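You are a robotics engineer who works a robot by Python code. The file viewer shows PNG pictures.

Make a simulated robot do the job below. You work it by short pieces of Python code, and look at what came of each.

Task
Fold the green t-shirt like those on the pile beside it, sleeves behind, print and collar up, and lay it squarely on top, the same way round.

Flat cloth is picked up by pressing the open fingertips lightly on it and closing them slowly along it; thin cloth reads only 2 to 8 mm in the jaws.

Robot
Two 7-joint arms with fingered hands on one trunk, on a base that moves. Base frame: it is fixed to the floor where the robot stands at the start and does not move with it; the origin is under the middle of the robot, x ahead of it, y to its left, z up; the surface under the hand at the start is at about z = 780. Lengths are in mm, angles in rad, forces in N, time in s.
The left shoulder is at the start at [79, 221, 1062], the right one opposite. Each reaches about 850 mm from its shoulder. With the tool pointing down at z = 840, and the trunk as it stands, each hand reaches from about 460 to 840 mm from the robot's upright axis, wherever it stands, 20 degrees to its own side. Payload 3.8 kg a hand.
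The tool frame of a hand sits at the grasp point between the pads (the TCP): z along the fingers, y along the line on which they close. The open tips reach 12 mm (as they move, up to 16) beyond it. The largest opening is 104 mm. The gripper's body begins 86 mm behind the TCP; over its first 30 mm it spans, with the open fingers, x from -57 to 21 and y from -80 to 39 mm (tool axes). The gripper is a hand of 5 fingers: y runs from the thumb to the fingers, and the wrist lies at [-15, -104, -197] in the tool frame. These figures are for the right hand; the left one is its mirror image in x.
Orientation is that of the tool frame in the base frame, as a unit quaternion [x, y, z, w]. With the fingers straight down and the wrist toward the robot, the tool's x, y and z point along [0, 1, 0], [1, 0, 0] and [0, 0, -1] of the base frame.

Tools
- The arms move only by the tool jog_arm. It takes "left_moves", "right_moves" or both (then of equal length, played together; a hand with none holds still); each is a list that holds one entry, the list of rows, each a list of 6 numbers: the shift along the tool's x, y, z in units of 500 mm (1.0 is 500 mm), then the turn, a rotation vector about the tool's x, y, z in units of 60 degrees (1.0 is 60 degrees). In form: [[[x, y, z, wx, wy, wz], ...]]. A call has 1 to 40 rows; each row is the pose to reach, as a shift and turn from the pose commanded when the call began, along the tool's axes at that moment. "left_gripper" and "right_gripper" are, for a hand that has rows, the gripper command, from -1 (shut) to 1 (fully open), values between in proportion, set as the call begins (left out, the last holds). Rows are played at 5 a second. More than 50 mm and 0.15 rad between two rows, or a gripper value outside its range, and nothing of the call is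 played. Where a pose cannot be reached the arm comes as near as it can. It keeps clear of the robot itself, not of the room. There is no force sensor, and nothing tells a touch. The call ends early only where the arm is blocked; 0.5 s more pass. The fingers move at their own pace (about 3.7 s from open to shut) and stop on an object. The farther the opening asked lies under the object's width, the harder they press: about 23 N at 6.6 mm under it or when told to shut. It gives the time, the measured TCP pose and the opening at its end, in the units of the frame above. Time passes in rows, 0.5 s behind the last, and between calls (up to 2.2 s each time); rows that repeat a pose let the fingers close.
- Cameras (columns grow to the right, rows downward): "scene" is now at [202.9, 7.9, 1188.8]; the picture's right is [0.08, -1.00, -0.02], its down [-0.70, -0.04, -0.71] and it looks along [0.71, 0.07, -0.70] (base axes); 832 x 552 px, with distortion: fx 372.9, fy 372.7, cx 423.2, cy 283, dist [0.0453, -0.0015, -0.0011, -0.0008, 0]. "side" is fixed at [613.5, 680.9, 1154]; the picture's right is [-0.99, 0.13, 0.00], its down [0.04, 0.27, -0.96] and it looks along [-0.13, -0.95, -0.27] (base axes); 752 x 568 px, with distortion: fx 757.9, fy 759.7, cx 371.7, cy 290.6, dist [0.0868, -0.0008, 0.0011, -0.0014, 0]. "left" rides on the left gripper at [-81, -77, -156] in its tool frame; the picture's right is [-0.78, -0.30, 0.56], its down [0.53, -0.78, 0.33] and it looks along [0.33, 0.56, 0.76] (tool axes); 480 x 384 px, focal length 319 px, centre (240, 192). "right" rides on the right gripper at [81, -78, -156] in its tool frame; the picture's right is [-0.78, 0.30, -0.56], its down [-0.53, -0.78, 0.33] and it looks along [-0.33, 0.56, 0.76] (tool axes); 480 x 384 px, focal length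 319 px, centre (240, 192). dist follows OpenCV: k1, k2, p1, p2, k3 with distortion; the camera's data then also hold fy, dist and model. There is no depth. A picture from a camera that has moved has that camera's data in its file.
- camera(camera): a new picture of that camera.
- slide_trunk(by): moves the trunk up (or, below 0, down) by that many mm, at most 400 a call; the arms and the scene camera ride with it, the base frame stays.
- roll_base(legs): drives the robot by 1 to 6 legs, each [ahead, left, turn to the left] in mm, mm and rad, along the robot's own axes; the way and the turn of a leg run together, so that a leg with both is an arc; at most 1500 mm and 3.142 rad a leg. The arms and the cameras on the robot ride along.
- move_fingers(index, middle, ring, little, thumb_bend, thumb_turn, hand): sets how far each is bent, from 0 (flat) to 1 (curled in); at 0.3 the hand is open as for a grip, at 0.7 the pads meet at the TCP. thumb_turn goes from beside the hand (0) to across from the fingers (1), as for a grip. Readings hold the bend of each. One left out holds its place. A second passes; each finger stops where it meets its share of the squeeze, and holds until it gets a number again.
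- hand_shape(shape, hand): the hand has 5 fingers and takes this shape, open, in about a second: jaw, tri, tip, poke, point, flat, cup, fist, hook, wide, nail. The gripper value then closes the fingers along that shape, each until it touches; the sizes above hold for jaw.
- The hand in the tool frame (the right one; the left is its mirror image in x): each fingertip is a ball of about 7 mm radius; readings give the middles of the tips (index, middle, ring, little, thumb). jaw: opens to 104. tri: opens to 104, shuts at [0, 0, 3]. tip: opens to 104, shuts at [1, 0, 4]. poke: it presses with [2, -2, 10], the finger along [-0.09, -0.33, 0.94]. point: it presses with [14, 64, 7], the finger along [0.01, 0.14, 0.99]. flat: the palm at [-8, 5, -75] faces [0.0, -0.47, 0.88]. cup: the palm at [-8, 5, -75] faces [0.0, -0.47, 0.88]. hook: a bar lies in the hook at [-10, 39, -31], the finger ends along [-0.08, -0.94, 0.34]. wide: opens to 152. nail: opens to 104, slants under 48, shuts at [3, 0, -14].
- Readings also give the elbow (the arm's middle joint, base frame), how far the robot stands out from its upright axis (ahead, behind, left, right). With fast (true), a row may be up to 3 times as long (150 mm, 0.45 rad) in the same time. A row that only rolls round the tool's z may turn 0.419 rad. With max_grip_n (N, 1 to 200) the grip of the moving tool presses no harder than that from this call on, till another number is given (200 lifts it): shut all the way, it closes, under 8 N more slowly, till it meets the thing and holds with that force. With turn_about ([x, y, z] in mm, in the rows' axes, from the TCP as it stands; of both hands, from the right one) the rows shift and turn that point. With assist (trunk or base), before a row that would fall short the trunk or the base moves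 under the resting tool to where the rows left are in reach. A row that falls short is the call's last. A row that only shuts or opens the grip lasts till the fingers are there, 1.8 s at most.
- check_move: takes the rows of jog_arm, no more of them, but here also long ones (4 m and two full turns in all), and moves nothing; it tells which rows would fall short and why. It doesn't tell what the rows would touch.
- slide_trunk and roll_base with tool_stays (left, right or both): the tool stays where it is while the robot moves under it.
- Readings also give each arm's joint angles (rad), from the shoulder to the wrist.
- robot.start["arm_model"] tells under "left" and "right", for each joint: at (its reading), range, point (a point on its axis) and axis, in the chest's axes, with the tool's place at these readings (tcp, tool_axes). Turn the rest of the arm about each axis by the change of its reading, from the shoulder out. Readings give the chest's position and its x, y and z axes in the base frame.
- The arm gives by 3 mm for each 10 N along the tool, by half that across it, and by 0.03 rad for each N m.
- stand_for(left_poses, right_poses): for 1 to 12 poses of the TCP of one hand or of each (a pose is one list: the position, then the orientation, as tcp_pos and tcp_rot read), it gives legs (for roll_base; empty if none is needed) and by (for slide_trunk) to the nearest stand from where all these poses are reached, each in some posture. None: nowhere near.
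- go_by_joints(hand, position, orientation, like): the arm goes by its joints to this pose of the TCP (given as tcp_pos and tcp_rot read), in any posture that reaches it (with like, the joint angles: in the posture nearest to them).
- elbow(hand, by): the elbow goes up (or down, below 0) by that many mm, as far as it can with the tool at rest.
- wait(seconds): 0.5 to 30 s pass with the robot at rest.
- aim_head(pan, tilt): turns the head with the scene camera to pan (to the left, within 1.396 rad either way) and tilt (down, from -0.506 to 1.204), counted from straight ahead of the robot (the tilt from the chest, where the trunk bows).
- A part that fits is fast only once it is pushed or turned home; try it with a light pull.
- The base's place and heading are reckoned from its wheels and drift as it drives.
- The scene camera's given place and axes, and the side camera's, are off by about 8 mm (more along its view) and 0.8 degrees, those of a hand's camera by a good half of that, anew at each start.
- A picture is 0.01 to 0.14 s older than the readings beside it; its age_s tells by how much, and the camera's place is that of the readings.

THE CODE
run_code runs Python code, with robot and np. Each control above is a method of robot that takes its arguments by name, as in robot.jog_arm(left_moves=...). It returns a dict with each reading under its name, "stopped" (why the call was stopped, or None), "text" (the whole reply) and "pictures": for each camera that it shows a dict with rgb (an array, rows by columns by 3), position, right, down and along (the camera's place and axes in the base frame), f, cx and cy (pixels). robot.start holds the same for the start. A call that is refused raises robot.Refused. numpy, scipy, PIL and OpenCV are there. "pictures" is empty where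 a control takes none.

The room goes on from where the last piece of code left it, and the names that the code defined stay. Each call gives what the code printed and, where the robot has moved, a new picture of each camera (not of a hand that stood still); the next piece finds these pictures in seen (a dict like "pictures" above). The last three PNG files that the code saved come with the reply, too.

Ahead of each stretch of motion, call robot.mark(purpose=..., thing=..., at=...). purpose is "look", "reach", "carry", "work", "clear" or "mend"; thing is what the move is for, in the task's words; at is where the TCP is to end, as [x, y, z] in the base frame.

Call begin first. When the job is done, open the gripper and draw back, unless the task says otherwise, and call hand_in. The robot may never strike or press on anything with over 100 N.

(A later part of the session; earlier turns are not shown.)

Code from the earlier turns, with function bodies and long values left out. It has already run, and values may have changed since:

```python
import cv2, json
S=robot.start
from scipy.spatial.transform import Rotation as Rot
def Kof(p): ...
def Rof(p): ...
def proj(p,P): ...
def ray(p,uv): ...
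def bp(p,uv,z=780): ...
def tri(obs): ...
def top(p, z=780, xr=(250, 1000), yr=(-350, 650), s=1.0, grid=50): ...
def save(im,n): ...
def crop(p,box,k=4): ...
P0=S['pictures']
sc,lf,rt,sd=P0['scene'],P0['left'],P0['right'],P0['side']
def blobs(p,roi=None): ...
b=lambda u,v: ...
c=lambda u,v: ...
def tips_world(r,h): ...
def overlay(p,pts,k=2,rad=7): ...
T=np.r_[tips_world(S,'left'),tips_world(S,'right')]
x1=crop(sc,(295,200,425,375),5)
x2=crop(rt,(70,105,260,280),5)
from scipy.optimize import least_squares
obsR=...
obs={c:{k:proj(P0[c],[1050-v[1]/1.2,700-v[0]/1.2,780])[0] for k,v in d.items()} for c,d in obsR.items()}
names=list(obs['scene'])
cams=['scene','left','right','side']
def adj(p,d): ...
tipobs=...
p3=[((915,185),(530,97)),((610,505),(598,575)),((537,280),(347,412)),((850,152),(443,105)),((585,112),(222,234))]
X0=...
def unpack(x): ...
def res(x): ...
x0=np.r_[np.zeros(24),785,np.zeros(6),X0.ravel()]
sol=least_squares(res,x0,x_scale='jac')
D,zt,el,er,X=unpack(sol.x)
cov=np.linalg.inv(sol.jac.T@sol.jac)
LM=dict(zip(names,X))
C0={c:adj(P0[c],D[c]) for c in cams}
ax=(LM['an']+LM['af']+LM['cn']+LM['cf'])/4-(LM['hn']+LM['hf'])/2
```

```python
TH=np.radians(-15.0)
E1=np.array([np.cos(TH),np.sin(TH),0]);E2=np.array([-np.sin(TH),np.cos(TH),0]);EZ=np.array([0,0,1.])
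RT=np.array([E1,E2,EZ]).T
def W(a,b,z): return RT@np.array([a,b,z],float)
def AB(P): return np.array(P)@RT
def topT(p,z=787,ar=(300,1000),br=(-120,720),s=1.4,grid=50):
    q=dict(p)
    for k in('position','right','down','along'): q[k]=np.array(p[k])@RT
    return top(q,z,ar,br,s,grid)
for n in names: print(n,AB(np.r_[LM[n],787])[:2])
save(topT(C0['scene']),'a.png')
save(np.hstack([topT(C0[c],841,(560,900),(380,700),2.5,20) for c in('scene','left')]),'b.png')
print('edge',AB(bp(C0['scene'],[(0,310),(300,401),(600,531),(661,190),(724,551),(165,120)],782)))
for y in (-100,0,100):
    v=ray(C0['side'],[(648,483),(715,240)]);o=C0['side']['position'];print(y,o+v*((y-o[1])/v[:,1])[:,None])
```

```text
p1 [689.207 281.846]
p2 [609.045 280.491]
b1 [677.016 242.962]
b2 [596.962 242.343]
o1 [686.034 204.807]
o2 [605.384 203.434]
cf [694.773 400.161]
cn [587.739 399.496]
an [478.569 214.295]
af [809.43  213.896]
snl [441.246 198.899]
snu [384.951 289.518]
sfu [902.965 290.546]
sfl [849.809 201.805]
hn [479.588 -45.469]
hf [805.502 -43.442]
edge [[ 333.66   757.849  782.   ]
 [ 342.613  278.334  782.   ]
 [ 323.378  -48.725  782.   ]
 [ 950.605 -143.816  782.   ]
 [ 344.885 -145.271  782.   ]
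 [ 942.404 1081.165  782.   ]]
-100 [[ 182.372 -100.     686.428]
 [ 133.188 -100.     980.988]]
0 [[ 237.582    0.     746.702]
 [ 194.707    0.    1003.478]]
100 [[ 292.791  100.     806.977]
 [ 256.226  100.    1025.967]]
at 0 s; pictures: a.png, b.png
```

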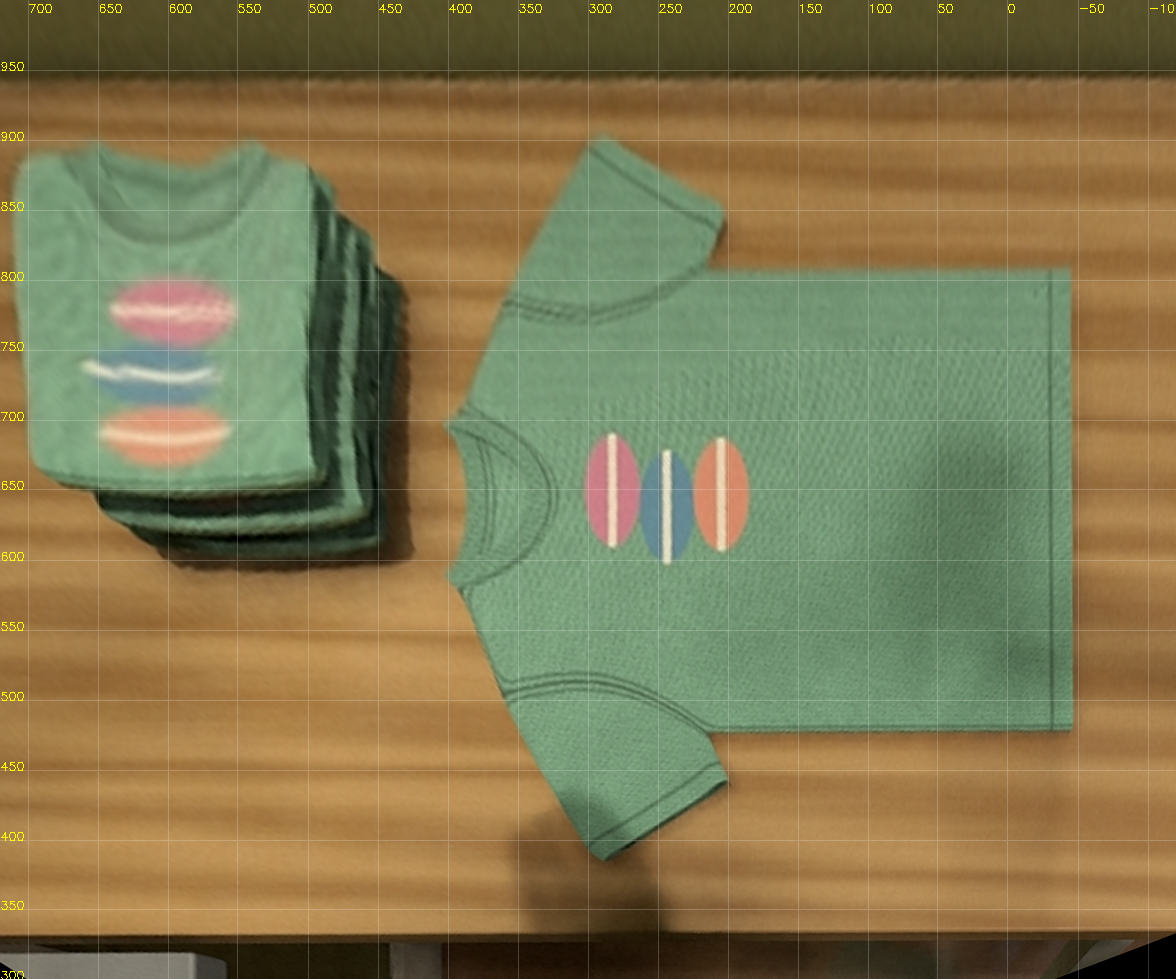

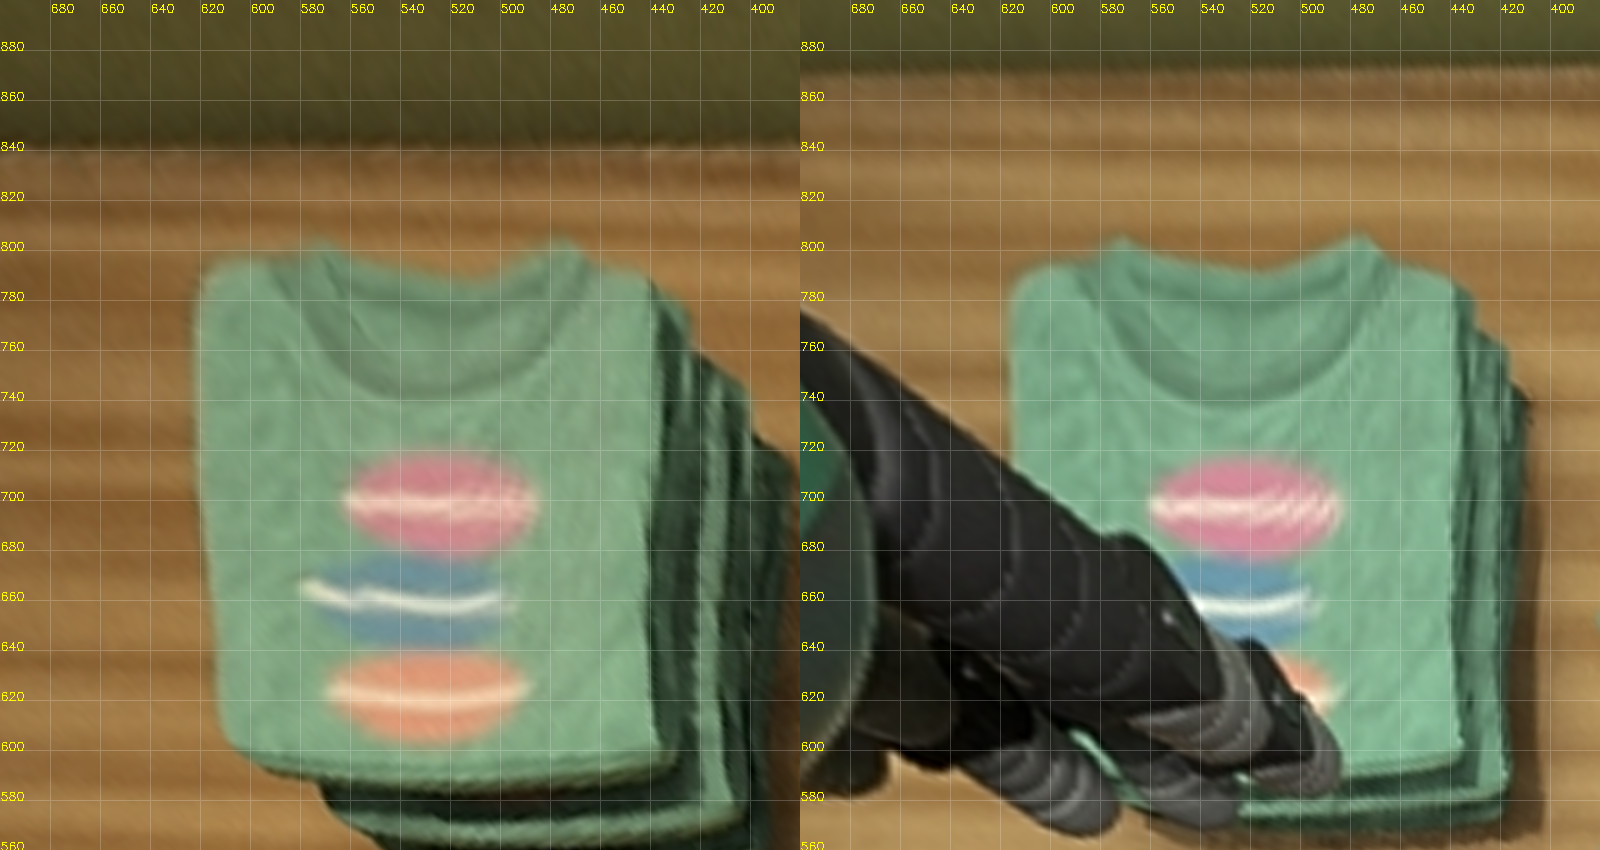

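```python
from scipy.interpolate import PchipInterpolator
from scipy.spatial.transform import Slerp
R0=Rot.from_matrix(np.array([[0,1,0],[1,0,0],[0,0,-1.]]).T)
def ori(yaw=0,pitch=0,roll=0):
    return Rot.from_euler('z',TH+np.radians(yaw))*R0*Rot.from_euler('x',-np.radians(pitch))*Rot.from_euler('y',np.radians(roll))
def pose(a,b,z,yaw=0,pitch=0,roll=0): return (W(a,b,z),ori(yaw,pitch,roll))
def meas(r,h): return (np.array(r[h+'_tcp_pos'],float),Rot.from_quat(r[h+'_tcp_rot']))
CMD={h:meas(S,h) for h in('left','right')}
LAST=S
def rows(h,poses,frm=None):
    p0,r0=frm or CMD[h]
    return [list(map(float,np.r_[r0.inv().apply(p-p0)/500,(r0.inv()*r).as_rotvec()/np.radians(60)])) for p,r in poses]
def par(P):
    p,r=P; m=(Rot.from_euler('z',-TH)*r).as_matrix()
    yv=m[:,1]; yaw=np.arctan2(yv[1],yv[0]); pit=np.arcsin(yv[2])
    rr=(ori(np.degrees(yaw),np.degrees(pit),0).inv()*r).as_rotvec()[1]
    return np.r_[AB(p),np.degrees([yaw,pit,rr])]
def path(h,wps,n,ease=True,t=None):
    Wp=np.array([par(CMD[h])]+[list(w)+[0]*(6-len(w)) for w in wps],float)
    if t is None:
        d=np.linalg.norm(np.diff(Wp,axis=0)*[1,1,1,3,3,3],axis=1)+1e-6
        t=np.r_[0,np.cumsum(d)]/d.sum()
    s=np.arange(1,n+1)/n
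    if ease: s=0.35*s+0.65*(1-np.cos(np.pi*s))/2
    return [pose(*w) for w in PchipInterpolator(t,Wp)(s)]
def show(r):
    print('t',r['t'],'stopped',r['stopped'])
    for h in('left','right'):
        print(h,'meas',par(meas(r,h)).round(1),'cmd',par(CMD[h]).round(1),'open',r[h+'_opening'])
        print('   tips',np.array(r[h+'_fingertips']).tolist(),'z',tips_world(r,h)[:,2].round(1))
        print('   q',r[h+'_joint angles'],'bend',r[h+'_bend'])
def go(L=None,R=None,lg=None,rg=None,quiet=False,**kw):
    global LAST
    a=dict(kw)
    if L: a['left_moves']=[rows('left',L)]
    if R: a['right_moves']=[rows('right',R)]
    if lg is not None: a['left_gripper']=lg
    if rg is not None: a['right_gripper']=rg
    r=robot.jog_arm(**a);LAST=r
    if L: CMD['left']=L[-1]
    if R: CMD['right']=R[-1]
    if r['stopped']: print(r['text'])
    if not quiet: show(r)
    return r
def chk(L=None,R=None):
    a={}
    if L: a['left_moves']=[rows('left',L)]
    if R: a['right_moves']=[rows('right',R)]
    r=robot.check_move(**a);print(r['text'][:900]);return r
def gv(o): return 2*o/104-1
seq=[(555,830,0),(555,795,0),(640,890,0),(720,970,0),(620,850,20),(545,800,30),(520,840,30),(715,850,0),(715,795,0),(630,880,0),(570,930,0),(650,850,-15),(715,800,-25),(740,840,-25)]
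r=chk([pose(a,345,z,0,p) for a,z,p in seq],[pose(a,-15,z,0,p) for a,z,p in seq])
print(AB(bp(C0['scene'],[(250,522),(133,474)],0)))
```

```text
left hand would fall short: row 13, 14 (row 13: the arm is stretched; short by 59.0 mm and 0.122 rad; no clear posture reaches the last pose from here; it does with the base 200.0 mm ahead and 0.0 to the left; with assist the robot looks for a place from which the rows are in reach)
left fingertips at the last pose, as now bent (base frame): [[852.0, 122.0, 813.0], [857.0, 139.0, 812.0], [864.0, 155.0, 815.0], [873.0, 168.0, 833.0], [751.0, 156.0, 863.0]]
right fingertips at the last pose, as now bent (base frame): [[762.0, -213.0, 814.0], [758.0, -230.0, 812.0], [755.0, -247.0, 816.0], [757.0, -263.0, 834.0], [658.0, -192.0, 864.0]]
[[ 285.815  629.571    0.   ]
 [ 280.348 1038.49     0.   ]]
at 0 s; pictures: scene, side
```

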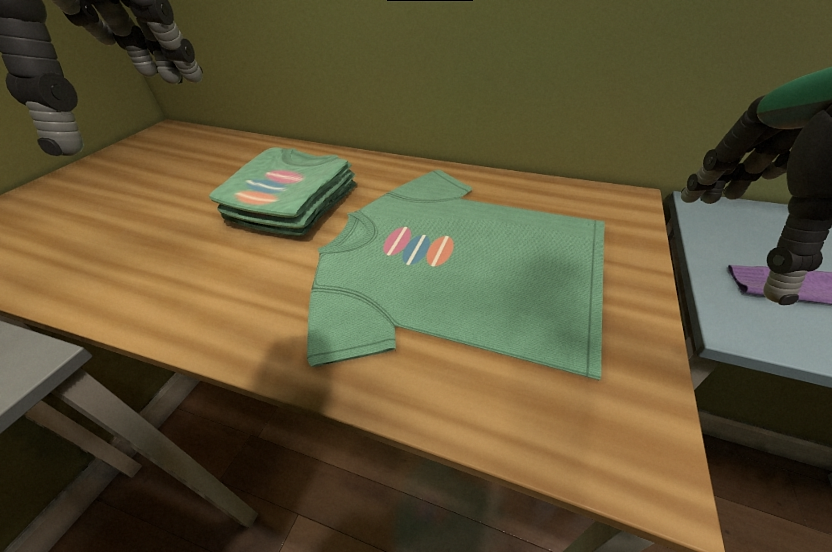

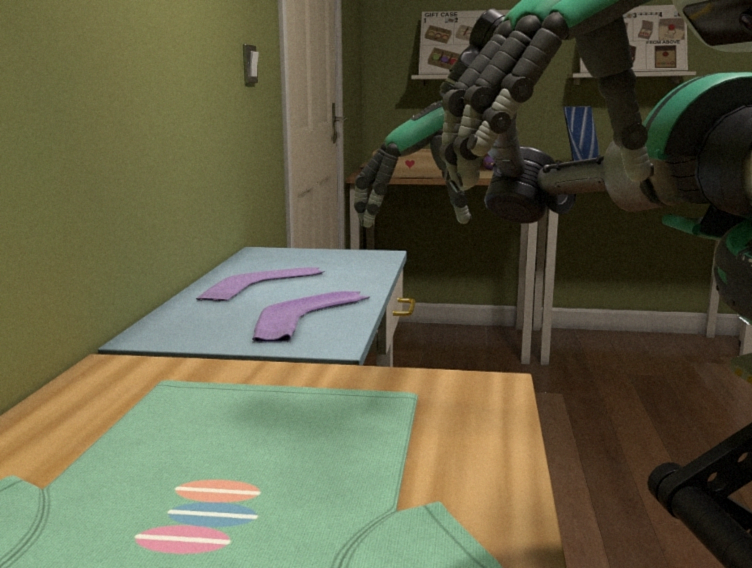

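```python
def pl(P): return list(map(float,np.r_[P[0],P[1].as_quat()]))
def sf(L,R):
    try:
        r=robot.stand_for(left_poses=[pl(p) for p in L],right_poses=[pl(p) for p in R]);print(r['text'][:400]);return r
    except robot.Refused as e: print('refused',e)
sq=[seq[i] for i in (1,3,5,8,10,12,13)]
sf([pose(a,345,z,0,p) for a,z,p in sq],[pose(a,-15,z,0,p) for a,z,p in sq])
pickL=[pose(560,177,800,70,0,-8),pose(560,177,1040,70,0,-8)];pickR=[pose(690,177,800,110,0,8),pose(690,177,1040,110,0,8)]
plL=[pose(820,592,1040,-20,10),pose(610,592,865,-20,30)];plR=[pose(820,462,1040,20,10),pose(610,462,865,20,30)]
sf(pickL,pickR);sf(plL,plR);sf(pickL+plL,pickR+plR)
AM=S['arm_model']
def fk(h,q):
    m=AM[h];R=np.eye(3);t=np.zeros(3);pts=[]
    for i in range(7):
        p=np.array(m['point'][i]);pts.append(R@p+t)
        Ri=Rot.from_rotvec(np.array(m['axis'][i])*(q[i]-m['at'][i])).as_matrix()
        t=t+R@(p-Ri@p);R=R@Ri
    return R@np.array(m['tcp'])+t,R@np.array(m['tool_axes']).T,np.array(pts)
CH=np.array(S['chest position']);CA=np.array(S['chest axes']).T
for h in('left','right'):
    p,R,pts=fk(h,AM[h]['at']);print(CH+CA@p,(CA@R).round(2),(pts@CA.T+CH).round())
    print(np.linalg.norm(pts[3]-pts[1]),np.linalg.norm(pts[5]-pts[3]))
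```

```text
legs: [[225.0, 225.0, 0.0], [0.0, 0.0, -0.262]]
by: 100.0
legs: [[225.0, 150.0, 0.0]]
by: 0.0
legs: [[225.0, 225.0, 0.0]]
by: 0.0
legs: [[225.0, 150.0, 0.0]]
by: 0.0
[ 441.131  211.2   1103.032] [[-0.    1.    0.01]
 [ 1.    0.   -0.  ]
 [-0.    0.01 -1.  ]] [[  79.  152. 1062.]
 [  79.  221. 1062.]
 [ 128.  294. 1058.]
 [ 259.  453. 1072.]
 [ 299.  391. 1153.]
 [ 335.  227. 1299.]
 [ 369.  227. 1256.]]
293.51942014115525 329.30789544133313
[ 451.581 -200.3    997.017] [[-0.01  1.    0.  ]
 [ 1.    0.01  0.  ]
 [ 0.    0.   -1.  ]] [[  79. -152. 1062.]
 [  79. -221. 1062.]
 [ 120. -295. 1038.]
 [ 239. -459.  999.]
 [ 291. -390. 1065.]
 [ 347. -217. 1194.]
 [ 380. -216. 1150.]]
293.56345140361054 329.3426634980655
at 0 s; pictures: scene, side
```

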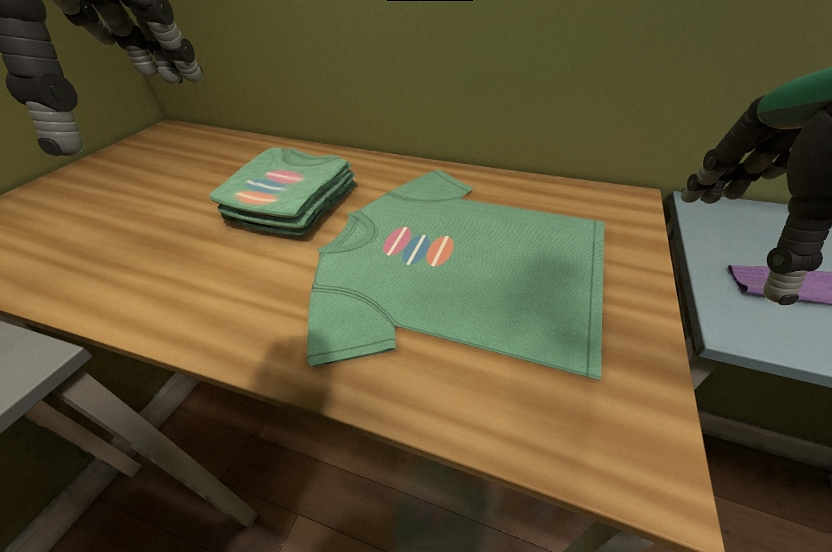

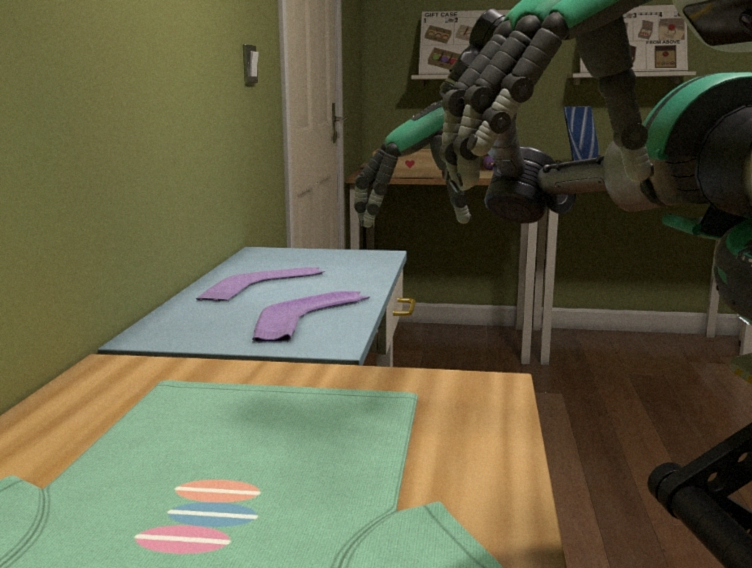

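```python
def br(im,g=0.6): return np.clip(255*(im/255.)**g,0,255).astype(np.uint8)
save(br(crop(sd,(480,0,752,568),2),0.5),'a.png')
save(br(crop(sc,(0,280,832,552),2),0.55),'b.png')
print(proj(C0['side'],[[0,0,780],[200,0,780],[79,-221,1062],[239,-459,999],[40,0,1071],[200,0,600]]))
```

```text
[[871.462 443.367]
 [685.711 451.988]
 [710.23  154.051]
 [519.885 183.875]
 [884.015 163.965]
 [671.029 603.722]]
at 0 s; pictures: a.png, b.png
```

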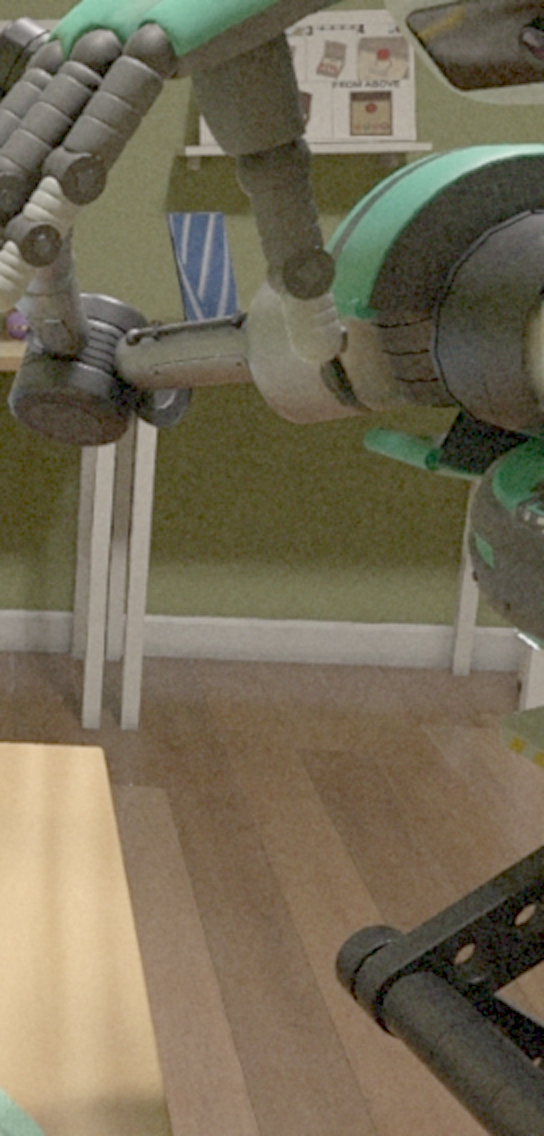

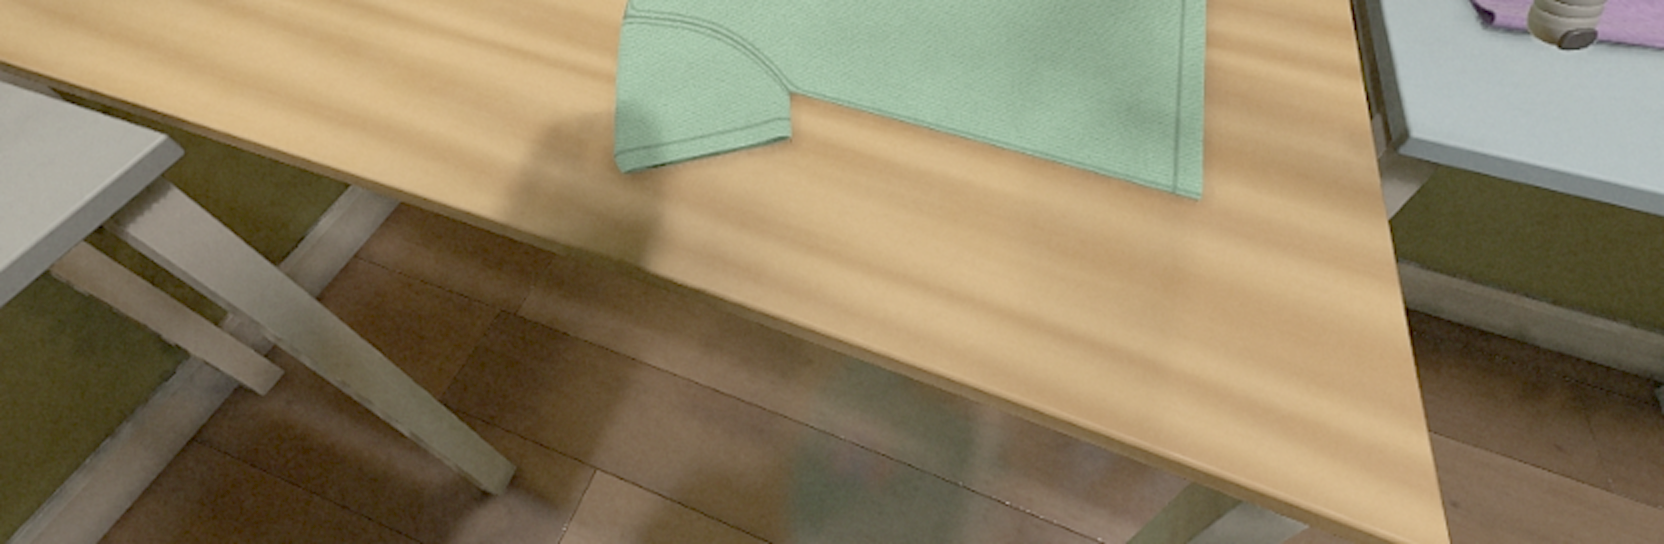

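```python
def _rod(a,t):
    K=np.array([[0,-a[2],a[1]],[a[2],0,-a[0]],[-a[1],a[0],0]]);return np.eye(3)+np.sin(t)*K+(1-np.cos(t))*K@K
AMn={h:dict(at=np.array(AM[h]['at']),pt=np.array(AM[h]['point']),ax=np.array(AM[h]['axis'])/np.linalg.norm(AM[h]['axis'],axis=1,keepdims=True),tcp=np.array(AM[h]['tcp']),R=Rot.from_matrix(np.array(AM[h]['tool_axes']).T).as_matrix(),rg=np.array(AM[h]['range'])) for h in AM}
def fkj(h,q):
    m=AMn[h];R=np.eye(3);t=np.zeros(3);pts=[];axs=[]
    for i in range(7):
        p=m['pt'][i];pts.append(R@p+t);axs.append(R@m['ax'][i])
        Ri=_rod(m['ax'][i],q[i]-m['at'][i]);t=t+R@(p-Ri@p);R=R@Ri
    P=R@m['tcp']+t;pts=np.array(pts);axs=np.array(axs)
    return P,R@m['R'],pts,np.r_[np.cross(axs,P-pts).T/300,axs.T]
def ik(h,P,stand,q0=None,it=60):
    a,b,hd,dz=stand
    Rb=Rot.from_euler('z',TH+np.radians(hd)).as_matrix();o=W(a,b,dz)
    Rc=Rb@CA;oc=o+Rb@CH
    pt=Rc.T@(P[0]-oc);Rt=Rc.T@P[1].as_matrix()
    m=AMn[h];q=(m['at'] if q0 is None else q0).copy();lo,hi=m['rg'].T
    for k in range(it):
        p,R,pts,J=fkj(h,q)
        e=np.r_[(pt-p)/300,Rot.from_matrix(Rt@R.T).as_rotvec()]
        Ji=J.T@np.linalg.inv(J@J.T+1e-3*np.eye(6))
        g=np.exp(-(q-lo)/.25)-np.exp(-(hi-q)/.25)
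        dq=Ji@e+(np.eye(7)-Ji@J)@g*(0.25 if k<it-10 else 0)
        dq*=min(1,.3/max(1e-9,abs(dq).max()));q=np.clip(q+dq,lo,hi)
    p,R,pts,J=fkj(h,q)
    err=np.linalg.norm(pt-p)+300*np.linalg.norm(Rot.from_matrix(Rt@R.T).as_rotvec())
    mg=np.minimum(q-lo,hi-q)
    return q,err,mg.min(),int(mg.argmin())+1,AB(oc+Rc@pts[3]),np.linalg.norm(pts[5]-pts[1])
def rep(h,Ps,stand):
    q=None;out=[]
    for P in Ps:
        q,err,mg,j,el_,d=ik(h,P,stand,q);out.append(f'e{err:.0f} m{mg:.2f}j{j} d{d:.0f} elz{el_[2]:.0f}')
    print('  ',h,' | '.join(out))
for st in [(0,0,15,0),(50,165,0,0),(60,200,8,0)]:
    print(st);rep('left',[pose(a,345,z,0,p) for a,z,p in sq],st);rep('right',[pose(a,-15,z,0,p) for a,z,p in sq],st)
for st in [(70,165,0,0),(70,165,15,0),(70,250,12,0),(70,50,30,0),(70,250,12,120)]:
  for yl,yr in((70,110),(50,90)):
    print(st,yl,yr)
    rep('left',[pose(550,177,800,yl,0,-8),pose(560,200,1030,yl-10,10,-8),pose(820,592,1040,yl-90,30),pose(610,592,865,yl-90,30)],st)
    rep('right',[pose(680,177,800,yr,0,8),pose(680,177,1030,yr-10,10,8),pose(820,462,1040,yr-90,30),pose(610,462,865,yr-90,30)],st)
```

```text
(0, 0, 15, 0)
   left e0 m0.81j4 d455 elz964 | e0 m0.39j4 d618 elz1095 | e0 m0.52j4 d387 elz959 | e0 m0.59j4 d609 elz1010 | e0 m0.78j6 d468 elz1054 | e83 m0.40j4 d618 elz1034 | e107 m0.40j4 d618 elz1051
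   right e0 m0.42j4 d363 elz971 | e0 m0.56j6 d519 elz1084 | e0 m0.22j4 d311 elz964 | e0 m0.79j6 d509 elz1005 | e0 m0.47j4 d375 elz1098 | e0 m0.67j6 d594 elz1045 | e0 m0.43j4 d617 elz1061
(50, 165, 0, 0)
   left e0 m0.29j4 d330 elz979 | e0 m0.61j6 d498 elz1069 | e0 m0.07j4 d270 elz989 | e0 m0.89j6 d487 elz999 | e0 m0.34j4 d344 elz1068 | e0 m0.66j6 d576 elz1039 | e0 m0.62j6 d600 elz1060
   right e0 m0.29j4 d330 elz957 | e0 m0.58j6 d498 elz1060 | e0 m0.07j4 d270 elz984 | e0 m0.88j6 d487 elz994 | e0 m0.34j4 d344 elz1065 | e0 m0.66j6 d576 elz1038 | e0 m0.62j6 d600 elz1060
(60, 200, 8, 0)
   left e0 m0.40j4 d357 elz973 | e0 m0.66j6 d523 elz1088 | e0 m0.16j4 d295 elz958 | e0 m0.87j2 d513 elz1003 | e0 m0.45j4 d370 elz1089 | e0 m0.53j2 d601 elz1041 | e2 m0.16j4 d623 elz1062
   right e0 m0.15j4 d291 elz1026 | e0 m0.52j6 d459 elz1038 | e40 m0.00j4 d250 elz1059 | e0 m0.78j4 d447 elz993 | e0 m0.20j4 d304 elz1058 | e0 m0.60j6 d536 elz1022 | e0 m0.59j6 d560 elz1053
(70, 165, 0, 0) 70 110
   left e0 m0.14j7 d443 elz1130 | e0 m0.21j6 d440 elz1274 | e0 m0.80j5 d582 elz1086 | e0 m0.55j5 d413 elz1053
   right e7 m0.05j4 d622 elz1037 | e0 m0.25j6 d622 elz1121 | e346 m0.00j2 d621 elz1098 | e455 m0.00j2 d498 elz1198
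(70, 165, 0, 0) 50 90
   left e0 m0.35j6 d405 elz1112 | e0 m0.29j6 d395 elz1251 | e20 m0.03j4 d622 elz1115 | e1267 m0.00j2 d621 elz1032
   right e0 m0.59j2 d591 elz989 | e0 m0.60j6 d574 elz1085 | e413 m0.00j2 d622 elz1106 | e1757 m0.02j5 d621 elz1246
(70, 165, 15, 0) 70 110
   left e0 m0.21j2 d497 elz1099 | e0 m0.24j6 d491 elz1255 | e7 m0.26j4 d622 elz1099 | e0 m0.79j4 d449 elz1018
   right e0 m0.49j6 d569 elz990 | e0 m0.41j6 d565 elz1086 | e0 m0.21j2 d613 elz1109 | e0 m0.46j2 d480 elz1015
(70, 165, 15, 0) 50 90
   left e0 m0.35j2 d459 elz1090 | e0 m0.37j6 d446 elz1242 | e67 m0.30j4 d621 elz1092 | e0 m0.66j5 d511 elz971
   right e0 m0.65j6 d533 elz963 | e0 m0.61j6 d518 elz1057 | e56 m0.11j2 d618 elz1104 | e0 m0.22j2 d528 elz1026
(70, 250, 12, 0) 70 110
   left e0 m0.00j2 d544 elz1072 | e0 m0.06j2 d537 elz1237 | e0 m0.85j4 d585 elz1094 | e0 m0.54j4 d393 elz1043
   right e0 m0.43j6 d568 elz997 | e0 m0.32j6 d569 elz1093 | e0 m0.52j2 d571 elz1112 | e0 m0.58j6 d420 elz1015
(70, 250, 12, 0) 50 90
   left e0 m0.14j2 d505 elz1073 | e0 m0.25j2 d491 elz1240 | e19 m0.30j4 d621 elz1095 | e0 m0.71j5 d452 elz989
   right e0 m0.59j6 d534 elz969 | e0 m0.53j6 d524 elz1061 | e0 m0.28j2 d599 elz1105 | e0 m0.29j6 d464 elz1054
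(70, 50, 30, 0) 70 110
   left e0 m0.26j2 d489 elz1083 | e0 m0.34j6 d483 elz1238 | e143 m0.30j4 d621 elz1072 | e0 m0.86j5 d571 elz969
   right e0 m0.57j6 d547 elz973 | e0 m0.51j6 d538 elz1067 | e18 m0.23j2 d621 elz1105 | e0 m0.43j2 d526 elz1023
(70, 50, 30, 0) 50 90
   left e0 m0.42j2 d456 elz1059 | e0 m0.48j6 d445 elz1213 | e183 m0.30j4 d621 elz1076 | e14 m0.30j4 d621 elz1012
   right e0 m0.73j6 d509 elz952 | e0 m0.66j6 d490 elz1043 | e58 m0.04j2 d623 elz1101 | e1566 m0.05j6 d621 elz817
(70, 250, 12, 120) 70 110
   left e1 m0.00j2 d571 elz1062 | e0 m0.04j2 d519 elz1293 | e0 m0.49j3 d578 elz1219 | e0 m0.72j4 d433 elz1126
   right e0 m0.51j6 d595 elz1062 | e0 m0.45j6 d552 elz1147 | e0 m0.54j2 d564 elz1141 | e0 m0.66j2 d458 elz1012
(70, 250, 12, 120) 50 90
   left e0 m0.15j2 d535 elz1054 | e0 m0.21j2 d471 elz1295 | e14 m0.36j4 d620 elz1179 | e0 m0.94j3 d487 elz1123
   right e0 m0.70j6 d562 elz1040 | e0 m0.66j6 d505 elz1116 | e0 m0.30j2 d591 elz1145 | e0 m0.39j6 d499 elz1001
at 0 s; pictures: none, as the robot has not moved
```

```python
def roll_to(a,b,hd,**kw):
    global LAST
    x,y,h=LAST['robot x, y, heading'];tgt=W(a,b,0)[:2];th=TH+np.radians(hd)-h
    d=np.array([[np.cos(h),np.sin(h)],[-np.sin(h),np.cos(h)]])@(tgt-[x,y])
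    if abs(th)>1e-4: d=np.linalg.solve(np.array([[np.sin(th),-(1-np.cos(th))],[1-np.cos(th),np.sin(th)]])/th,d)
    r=robot.roll_base(legs=[[float(d[0]),float(d[1]),float(th)]],**kw);LAST=r
    for hh in CMD: CMD[hh]=meas(r,hh)
    x,y,h=r['robot x, y, heading'];print('base',AB([x,y,0]),np.degrees(h-TH));show(r);return r
robot.mark(purpose='reach',thing='green t-shirt',at=list(map(float,W(555,345,795))))
r=roll_to(30,165,0)
def cam(c,p=None):
    p=p or robot.camera(camera=c)['pictures'][c]
    q=adj(p,D[c])
    if c=='left': q['position']=q['position']+el
    if c=='right': q['position']=q['position']+er
    return q
s1=cam('scene');save(topT(s1),'a.png')
```

```text
base [ 33.404 162.793   0.   ] -0.2979731299929822
t 2.1 stopped None
left meas [ 472.9  376.  1102.8    0.     0.4   -0.2] cmd [ 472.9  376.  1102.8    0.     0.4   -0.2] open 103.6
   tips [[-5.9, 58.3, 2.4], [11.3, 58.6, 4.7], [27.7, 60.1, 0.3], [43.2, 56.6, -19.5], [-0.2, -58.6, 1.9]] z [1100.9 1098.5 1102.9 1122.6 1100.5]
   q [1.74, 0.974, -0.648, 2.147, 1.382, -2.007, 0.951] bend [0.3, 0.3, 0.3, 0.3, 0.3, 0.97]
right meas [483.4 -35.2 996.7   0.4   0.1   0.2] cmd [483.4 -35.2 996.7   0.4   0.1   0.2] open 103.6
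   tips [[6.5, 58.0, 2.6], [-11.3, 58.2, 4.5], [-28.2, 58.7, 0.2], [-43.0, 57.0, -18.7], [0.3, -59.5, 1.9]] z [ 994.3  992.3  996.6 1015.4  994.7]
   q [1.29, 1.002, -0.517, 2.339, 1.15, -1.881, 0.955] bend [0.3, 0.3, 0.3, 0.3, 0.3, 0.97]
at 2 s; pictures: scene, right, left, side, a.png
```

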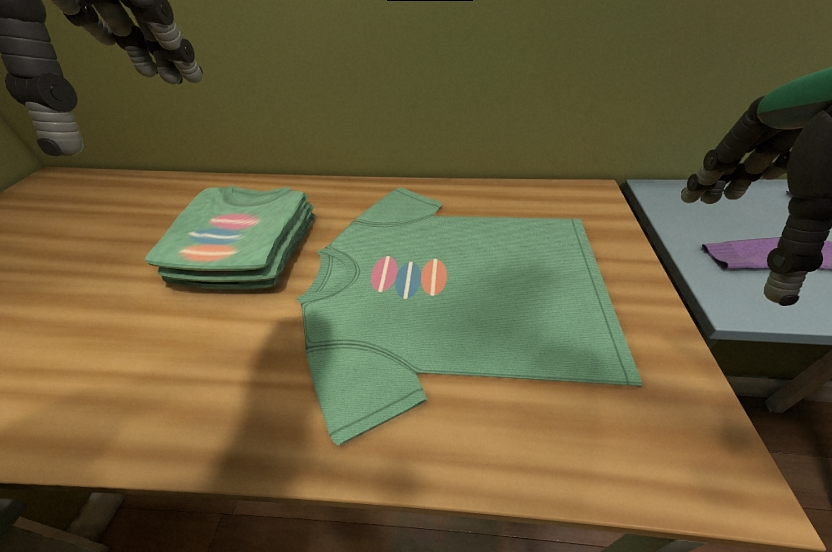

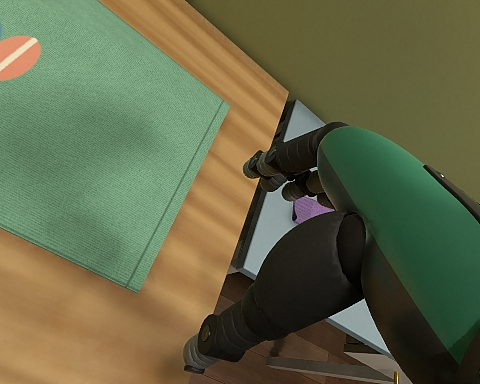

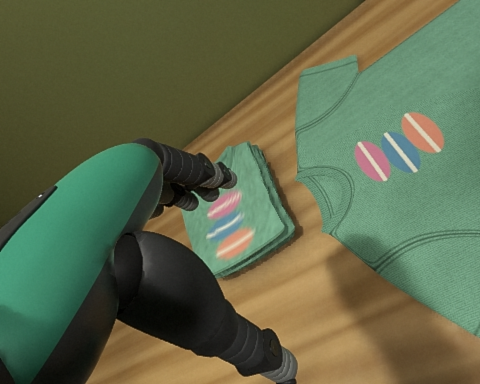

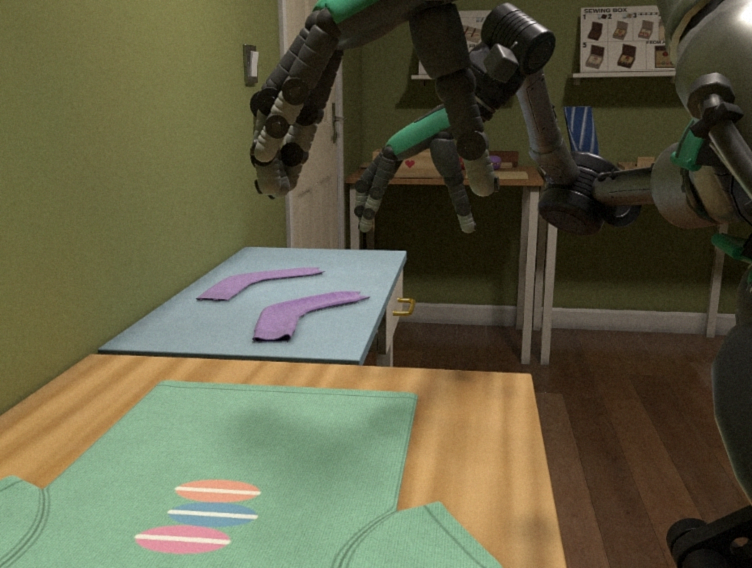

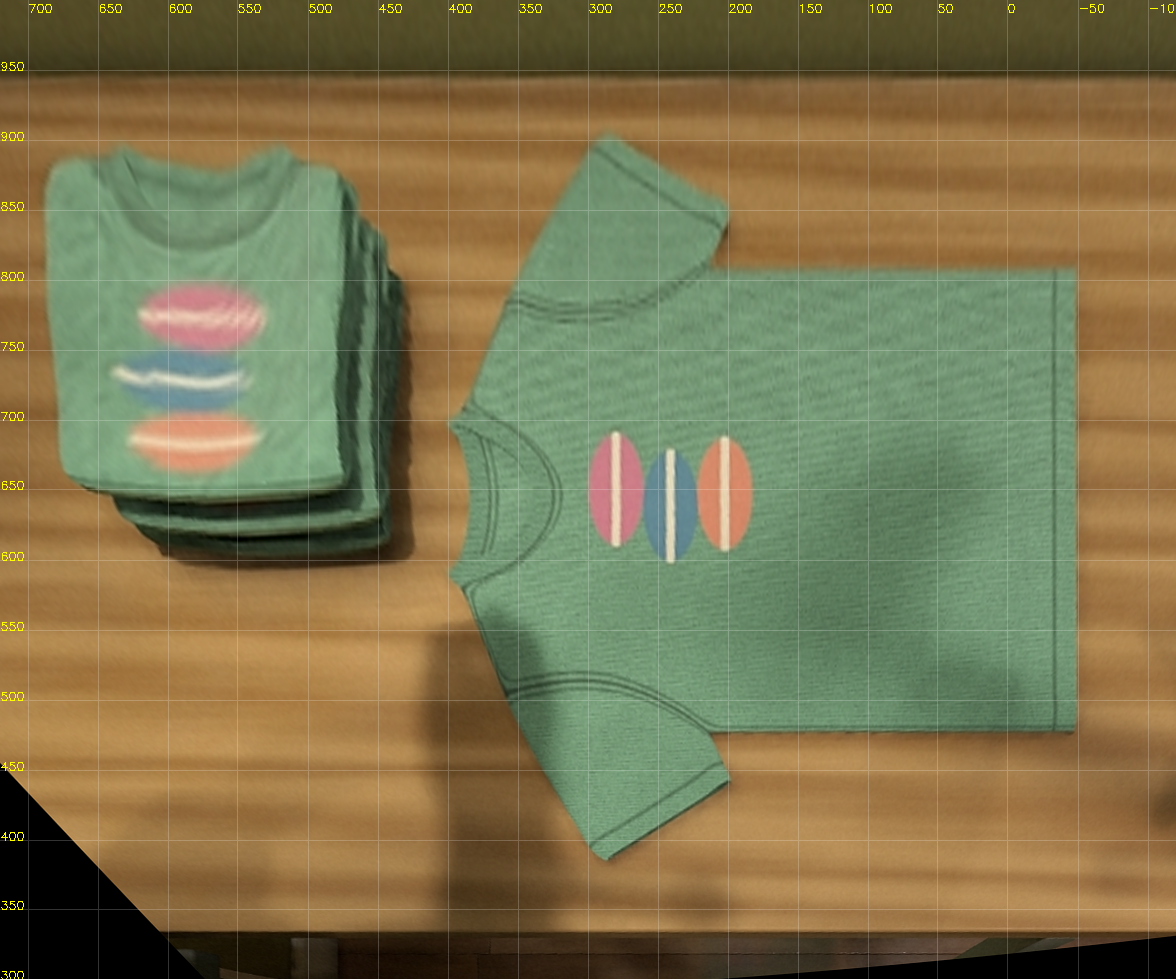

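```python
robot.mark(purpose='reach',thing='green t-shirt, near fold line at shoulder and hem',at=list(map(float,W(554,345,795))))
L=path('left',[(545,348,900),(554,345,815)],12);R=path('right',[(545,-20,875),(554,-17,815)],12)
r=go(L,R,lg=gv(60),rg=gv(60))
l1,r1=cam('left'),cam('right')
save(np.hstack([topT(l1,787,(450,750),(180,420),2.5,20),topT(r1,787,(450,750),(-90,150),2.5,20)]),'a.png')
```

```text
t 5.0 stopped None
left meas [553.6 345.4 814.4   0.   -0.    0.2] cmd [554. 345. 815.   0.   0.   0.] open 59.6
   tips [[-6.5, 37.0, 3.8], [11.2, 37.5, 4.5], [26.8, 37.7, 1.0], [41.5, 40.0, -12.2], [-0.3, -37.0, 2.7]] z [810.6 809.9 813.5 826.7 811.7]
   q [1.246, 1.054, -1.115, 2.169, 0.757, -1.354, 1.072] bend [0.47, 0.47, 0.47, 0.47, 0.47, 1.0]
right meas [553.6 -16.  815.1   0.   -0.1   0.2] cmd [554. -17. 815.   0.   0.   0.] open 60.0
   tips [[6.4, 37.3, 3.8], [-10.6, 37.0, 3.9], [-26.8, 37.4, 0.4], [-42.8, 39.8, -12.3], [1.0, -37.4, 2.8]] z [811.3 811.1 814.5 827.1 812.4]
   q [1.005, 0.977, -0.843, 2.171, 0.698, -1.435, 0.962] bend [0.47, 0.47, 0.47, 0.47, 0.47, 1.0]
at 5 s; pictures: scene, right, left, side, a.png
```

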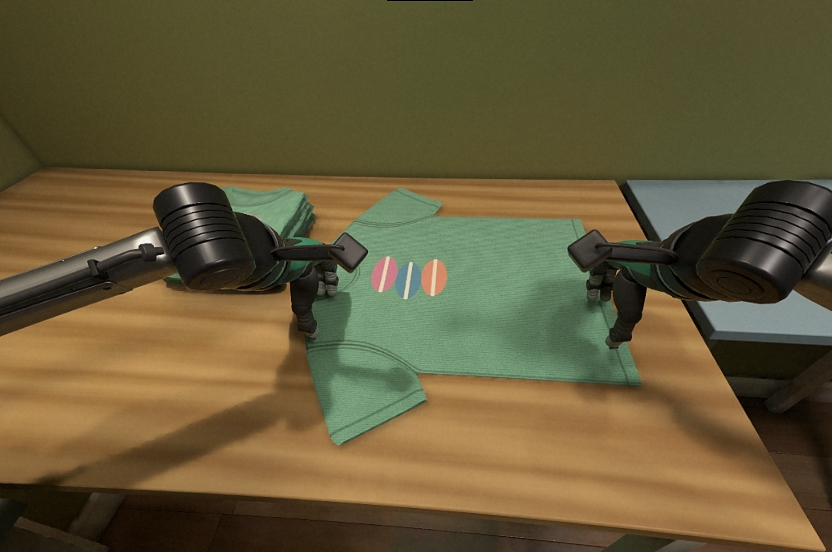

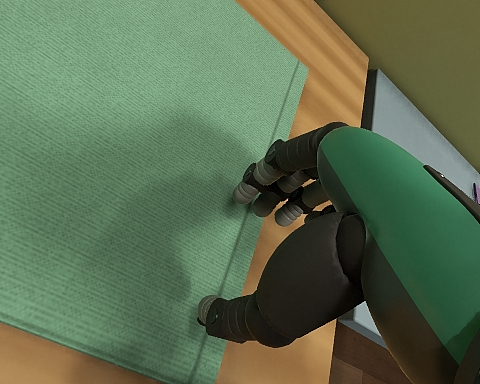

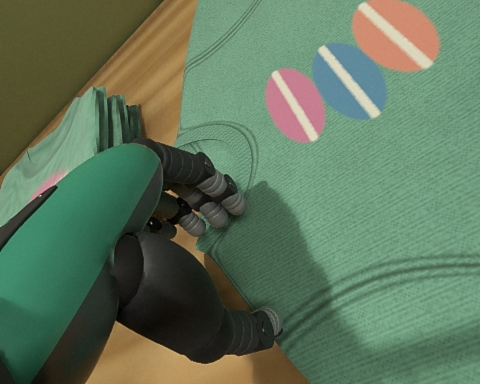

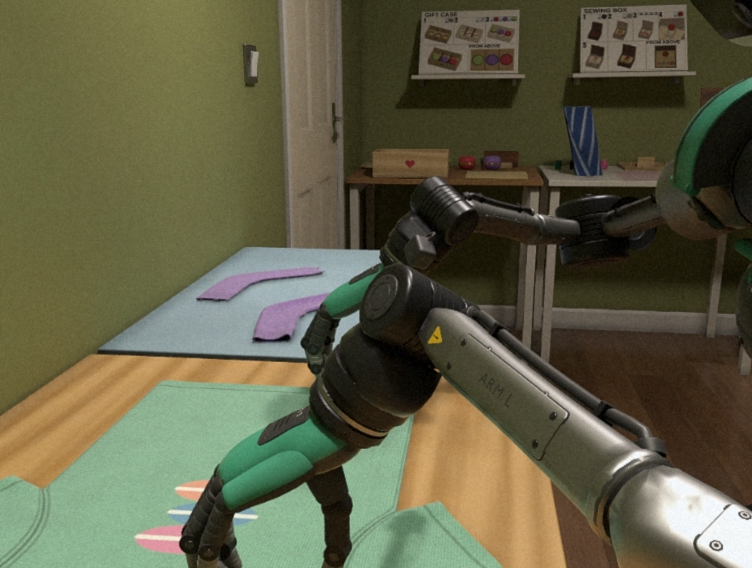

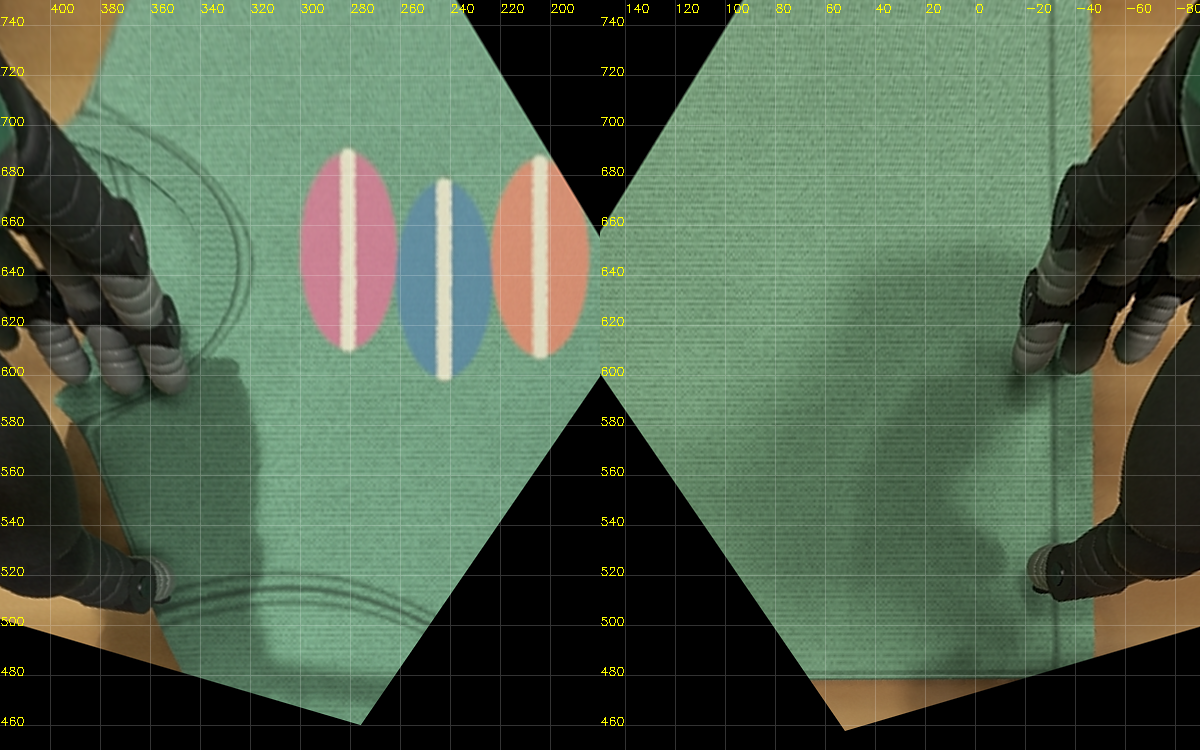

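```python
L=path('left',[(554,343,796,0,0.8)],4);R=path('right',[(554,-15,795,0,0.8)],4)
r=go(L,R)
```

```text
t 6.2 stopped None
left meas [553.6 343.4 796.5   0.1   0.6   0.1] cmd [554.  343.  796.    0.    0.8   0. ] open 59.6
   tips [[-6.5, 37.0, 3.8], [11.2, 37.5, 4.5], [26.8, 37.7, 1.0], [41.5, 40.0, -12.2], [-0.3, -37.0, 2.7]] z [793.1 792.4 796.  809.2 793.4]
   q [1.211, 1.047, -1.134, 2.164, 0.698, -1.323, 1.093] bend [0.47, 0.47, 0.47, 0.47, 0.47, 1.0]
right meas [554.1 -14.6 795.    0.2   0.9   0. ] cmd [554.  -15.  795.    0.    0.8   0. ] open 60.0
   tips [[6.4, 37.3, 3.8], [-10.6, 37.0, 3.9], [-26.8, 37.4, 0.4], [-42.8, 39.8, -12.3], [1.0, -37.4, 2.8]] z [791.8 791.7 795.2 807.9 791.6]
   q [0.963, 0.976, -0.869, 2.166, 0.628, -1.389, 0.979] bend [0.47, 0.47, 0.47, 0.47, 0.47, 1.0]
at 6 s; pictures: scene, right, left, side
```

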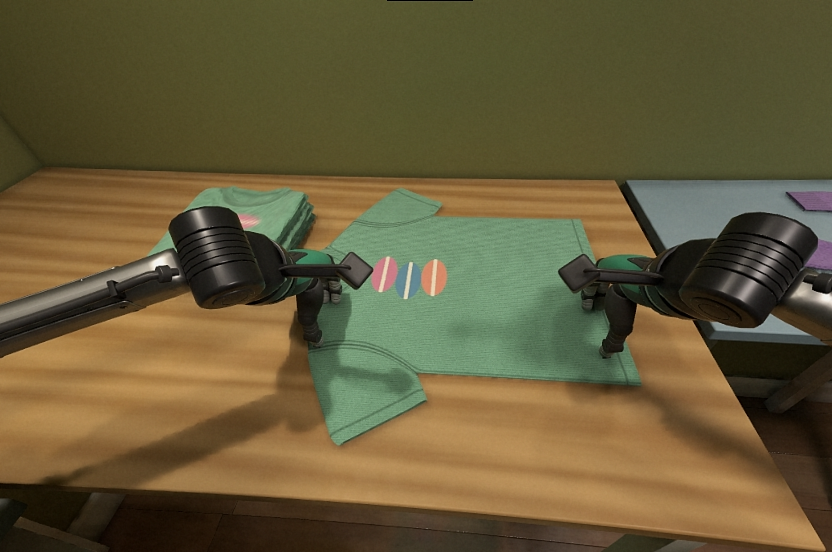

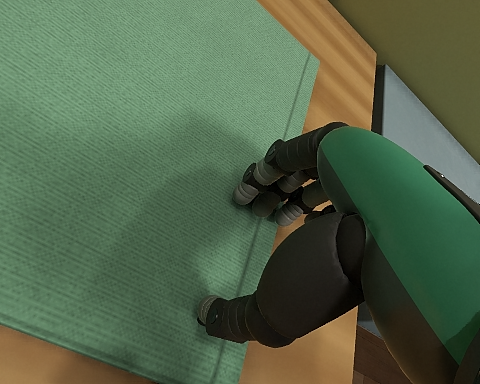

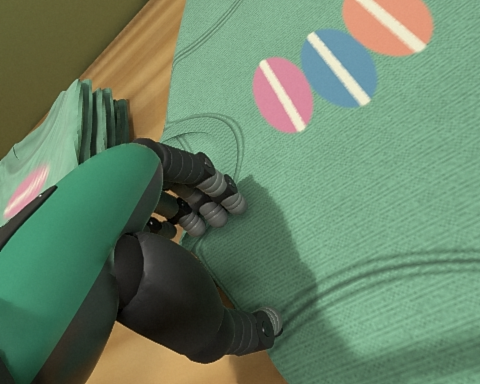

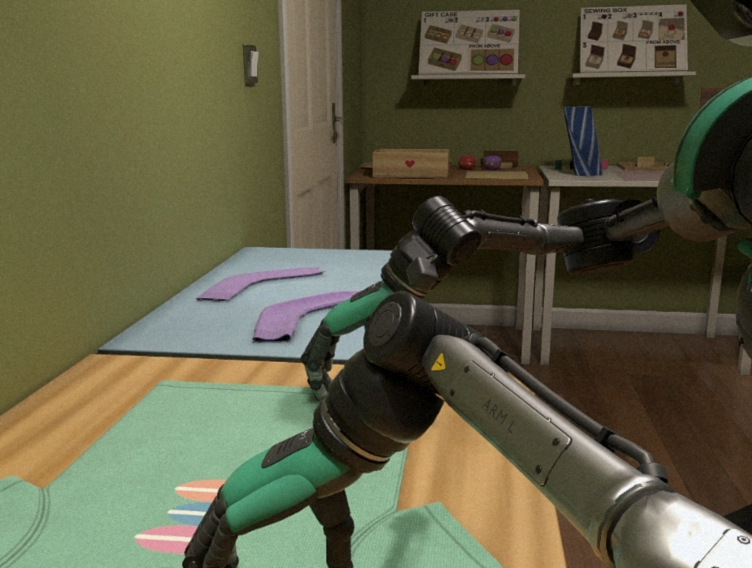

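```python
L=path('left',[(554,343,792,0,0.8)],2);R=path('right',[(554,-15,791,0,0.8)],2)
r=go(L,R)
```

```text
t 7.1 stopped None
left meas [553.8 343.4 795.9   0.2   0.9   0. ] cmd [554.  343.  792.    0.    0.8   0. ] open 59.6
   tips [[-6.5, 37.0, 3.8], [10.9, 37.4, 4.0], [26.8, 37.7, 1.0], [41.5, 40.0, -12.2], [-0.3, -37.0, 2.7]] z [792.7 792.5 795.5 808.7 792.6]
   q [1.206, 1.047, -1.136, 2.164, 0.689, -1.318, 1.096] bend [0.47, 0.47, 0.47, 0.47, 0.47, 1.0]
right meas [553.7 -14.9 791.9   0.2   0.9  -0.1] cmd [554.  -15.  791.    0.    0.8   0. ] open 60.0
   tips [[6.4, 37.3, 3.8], [-10.6, 37.0, 3.9], [-26.8, 37.4, 0.4], [-42.8, 39.8, -12.3], [1.0, -37.4, 2.8]] z [788.7 788.6 792.2 804.9 788.5]
   q [0.958, 0.976, -0.873, 2.162, 0.621, -1.382, 0.981] bend [0.47, 0.47, 0.47, 0.47, 0.47, 1.0]
at 7 s; pictures: scene, side
```

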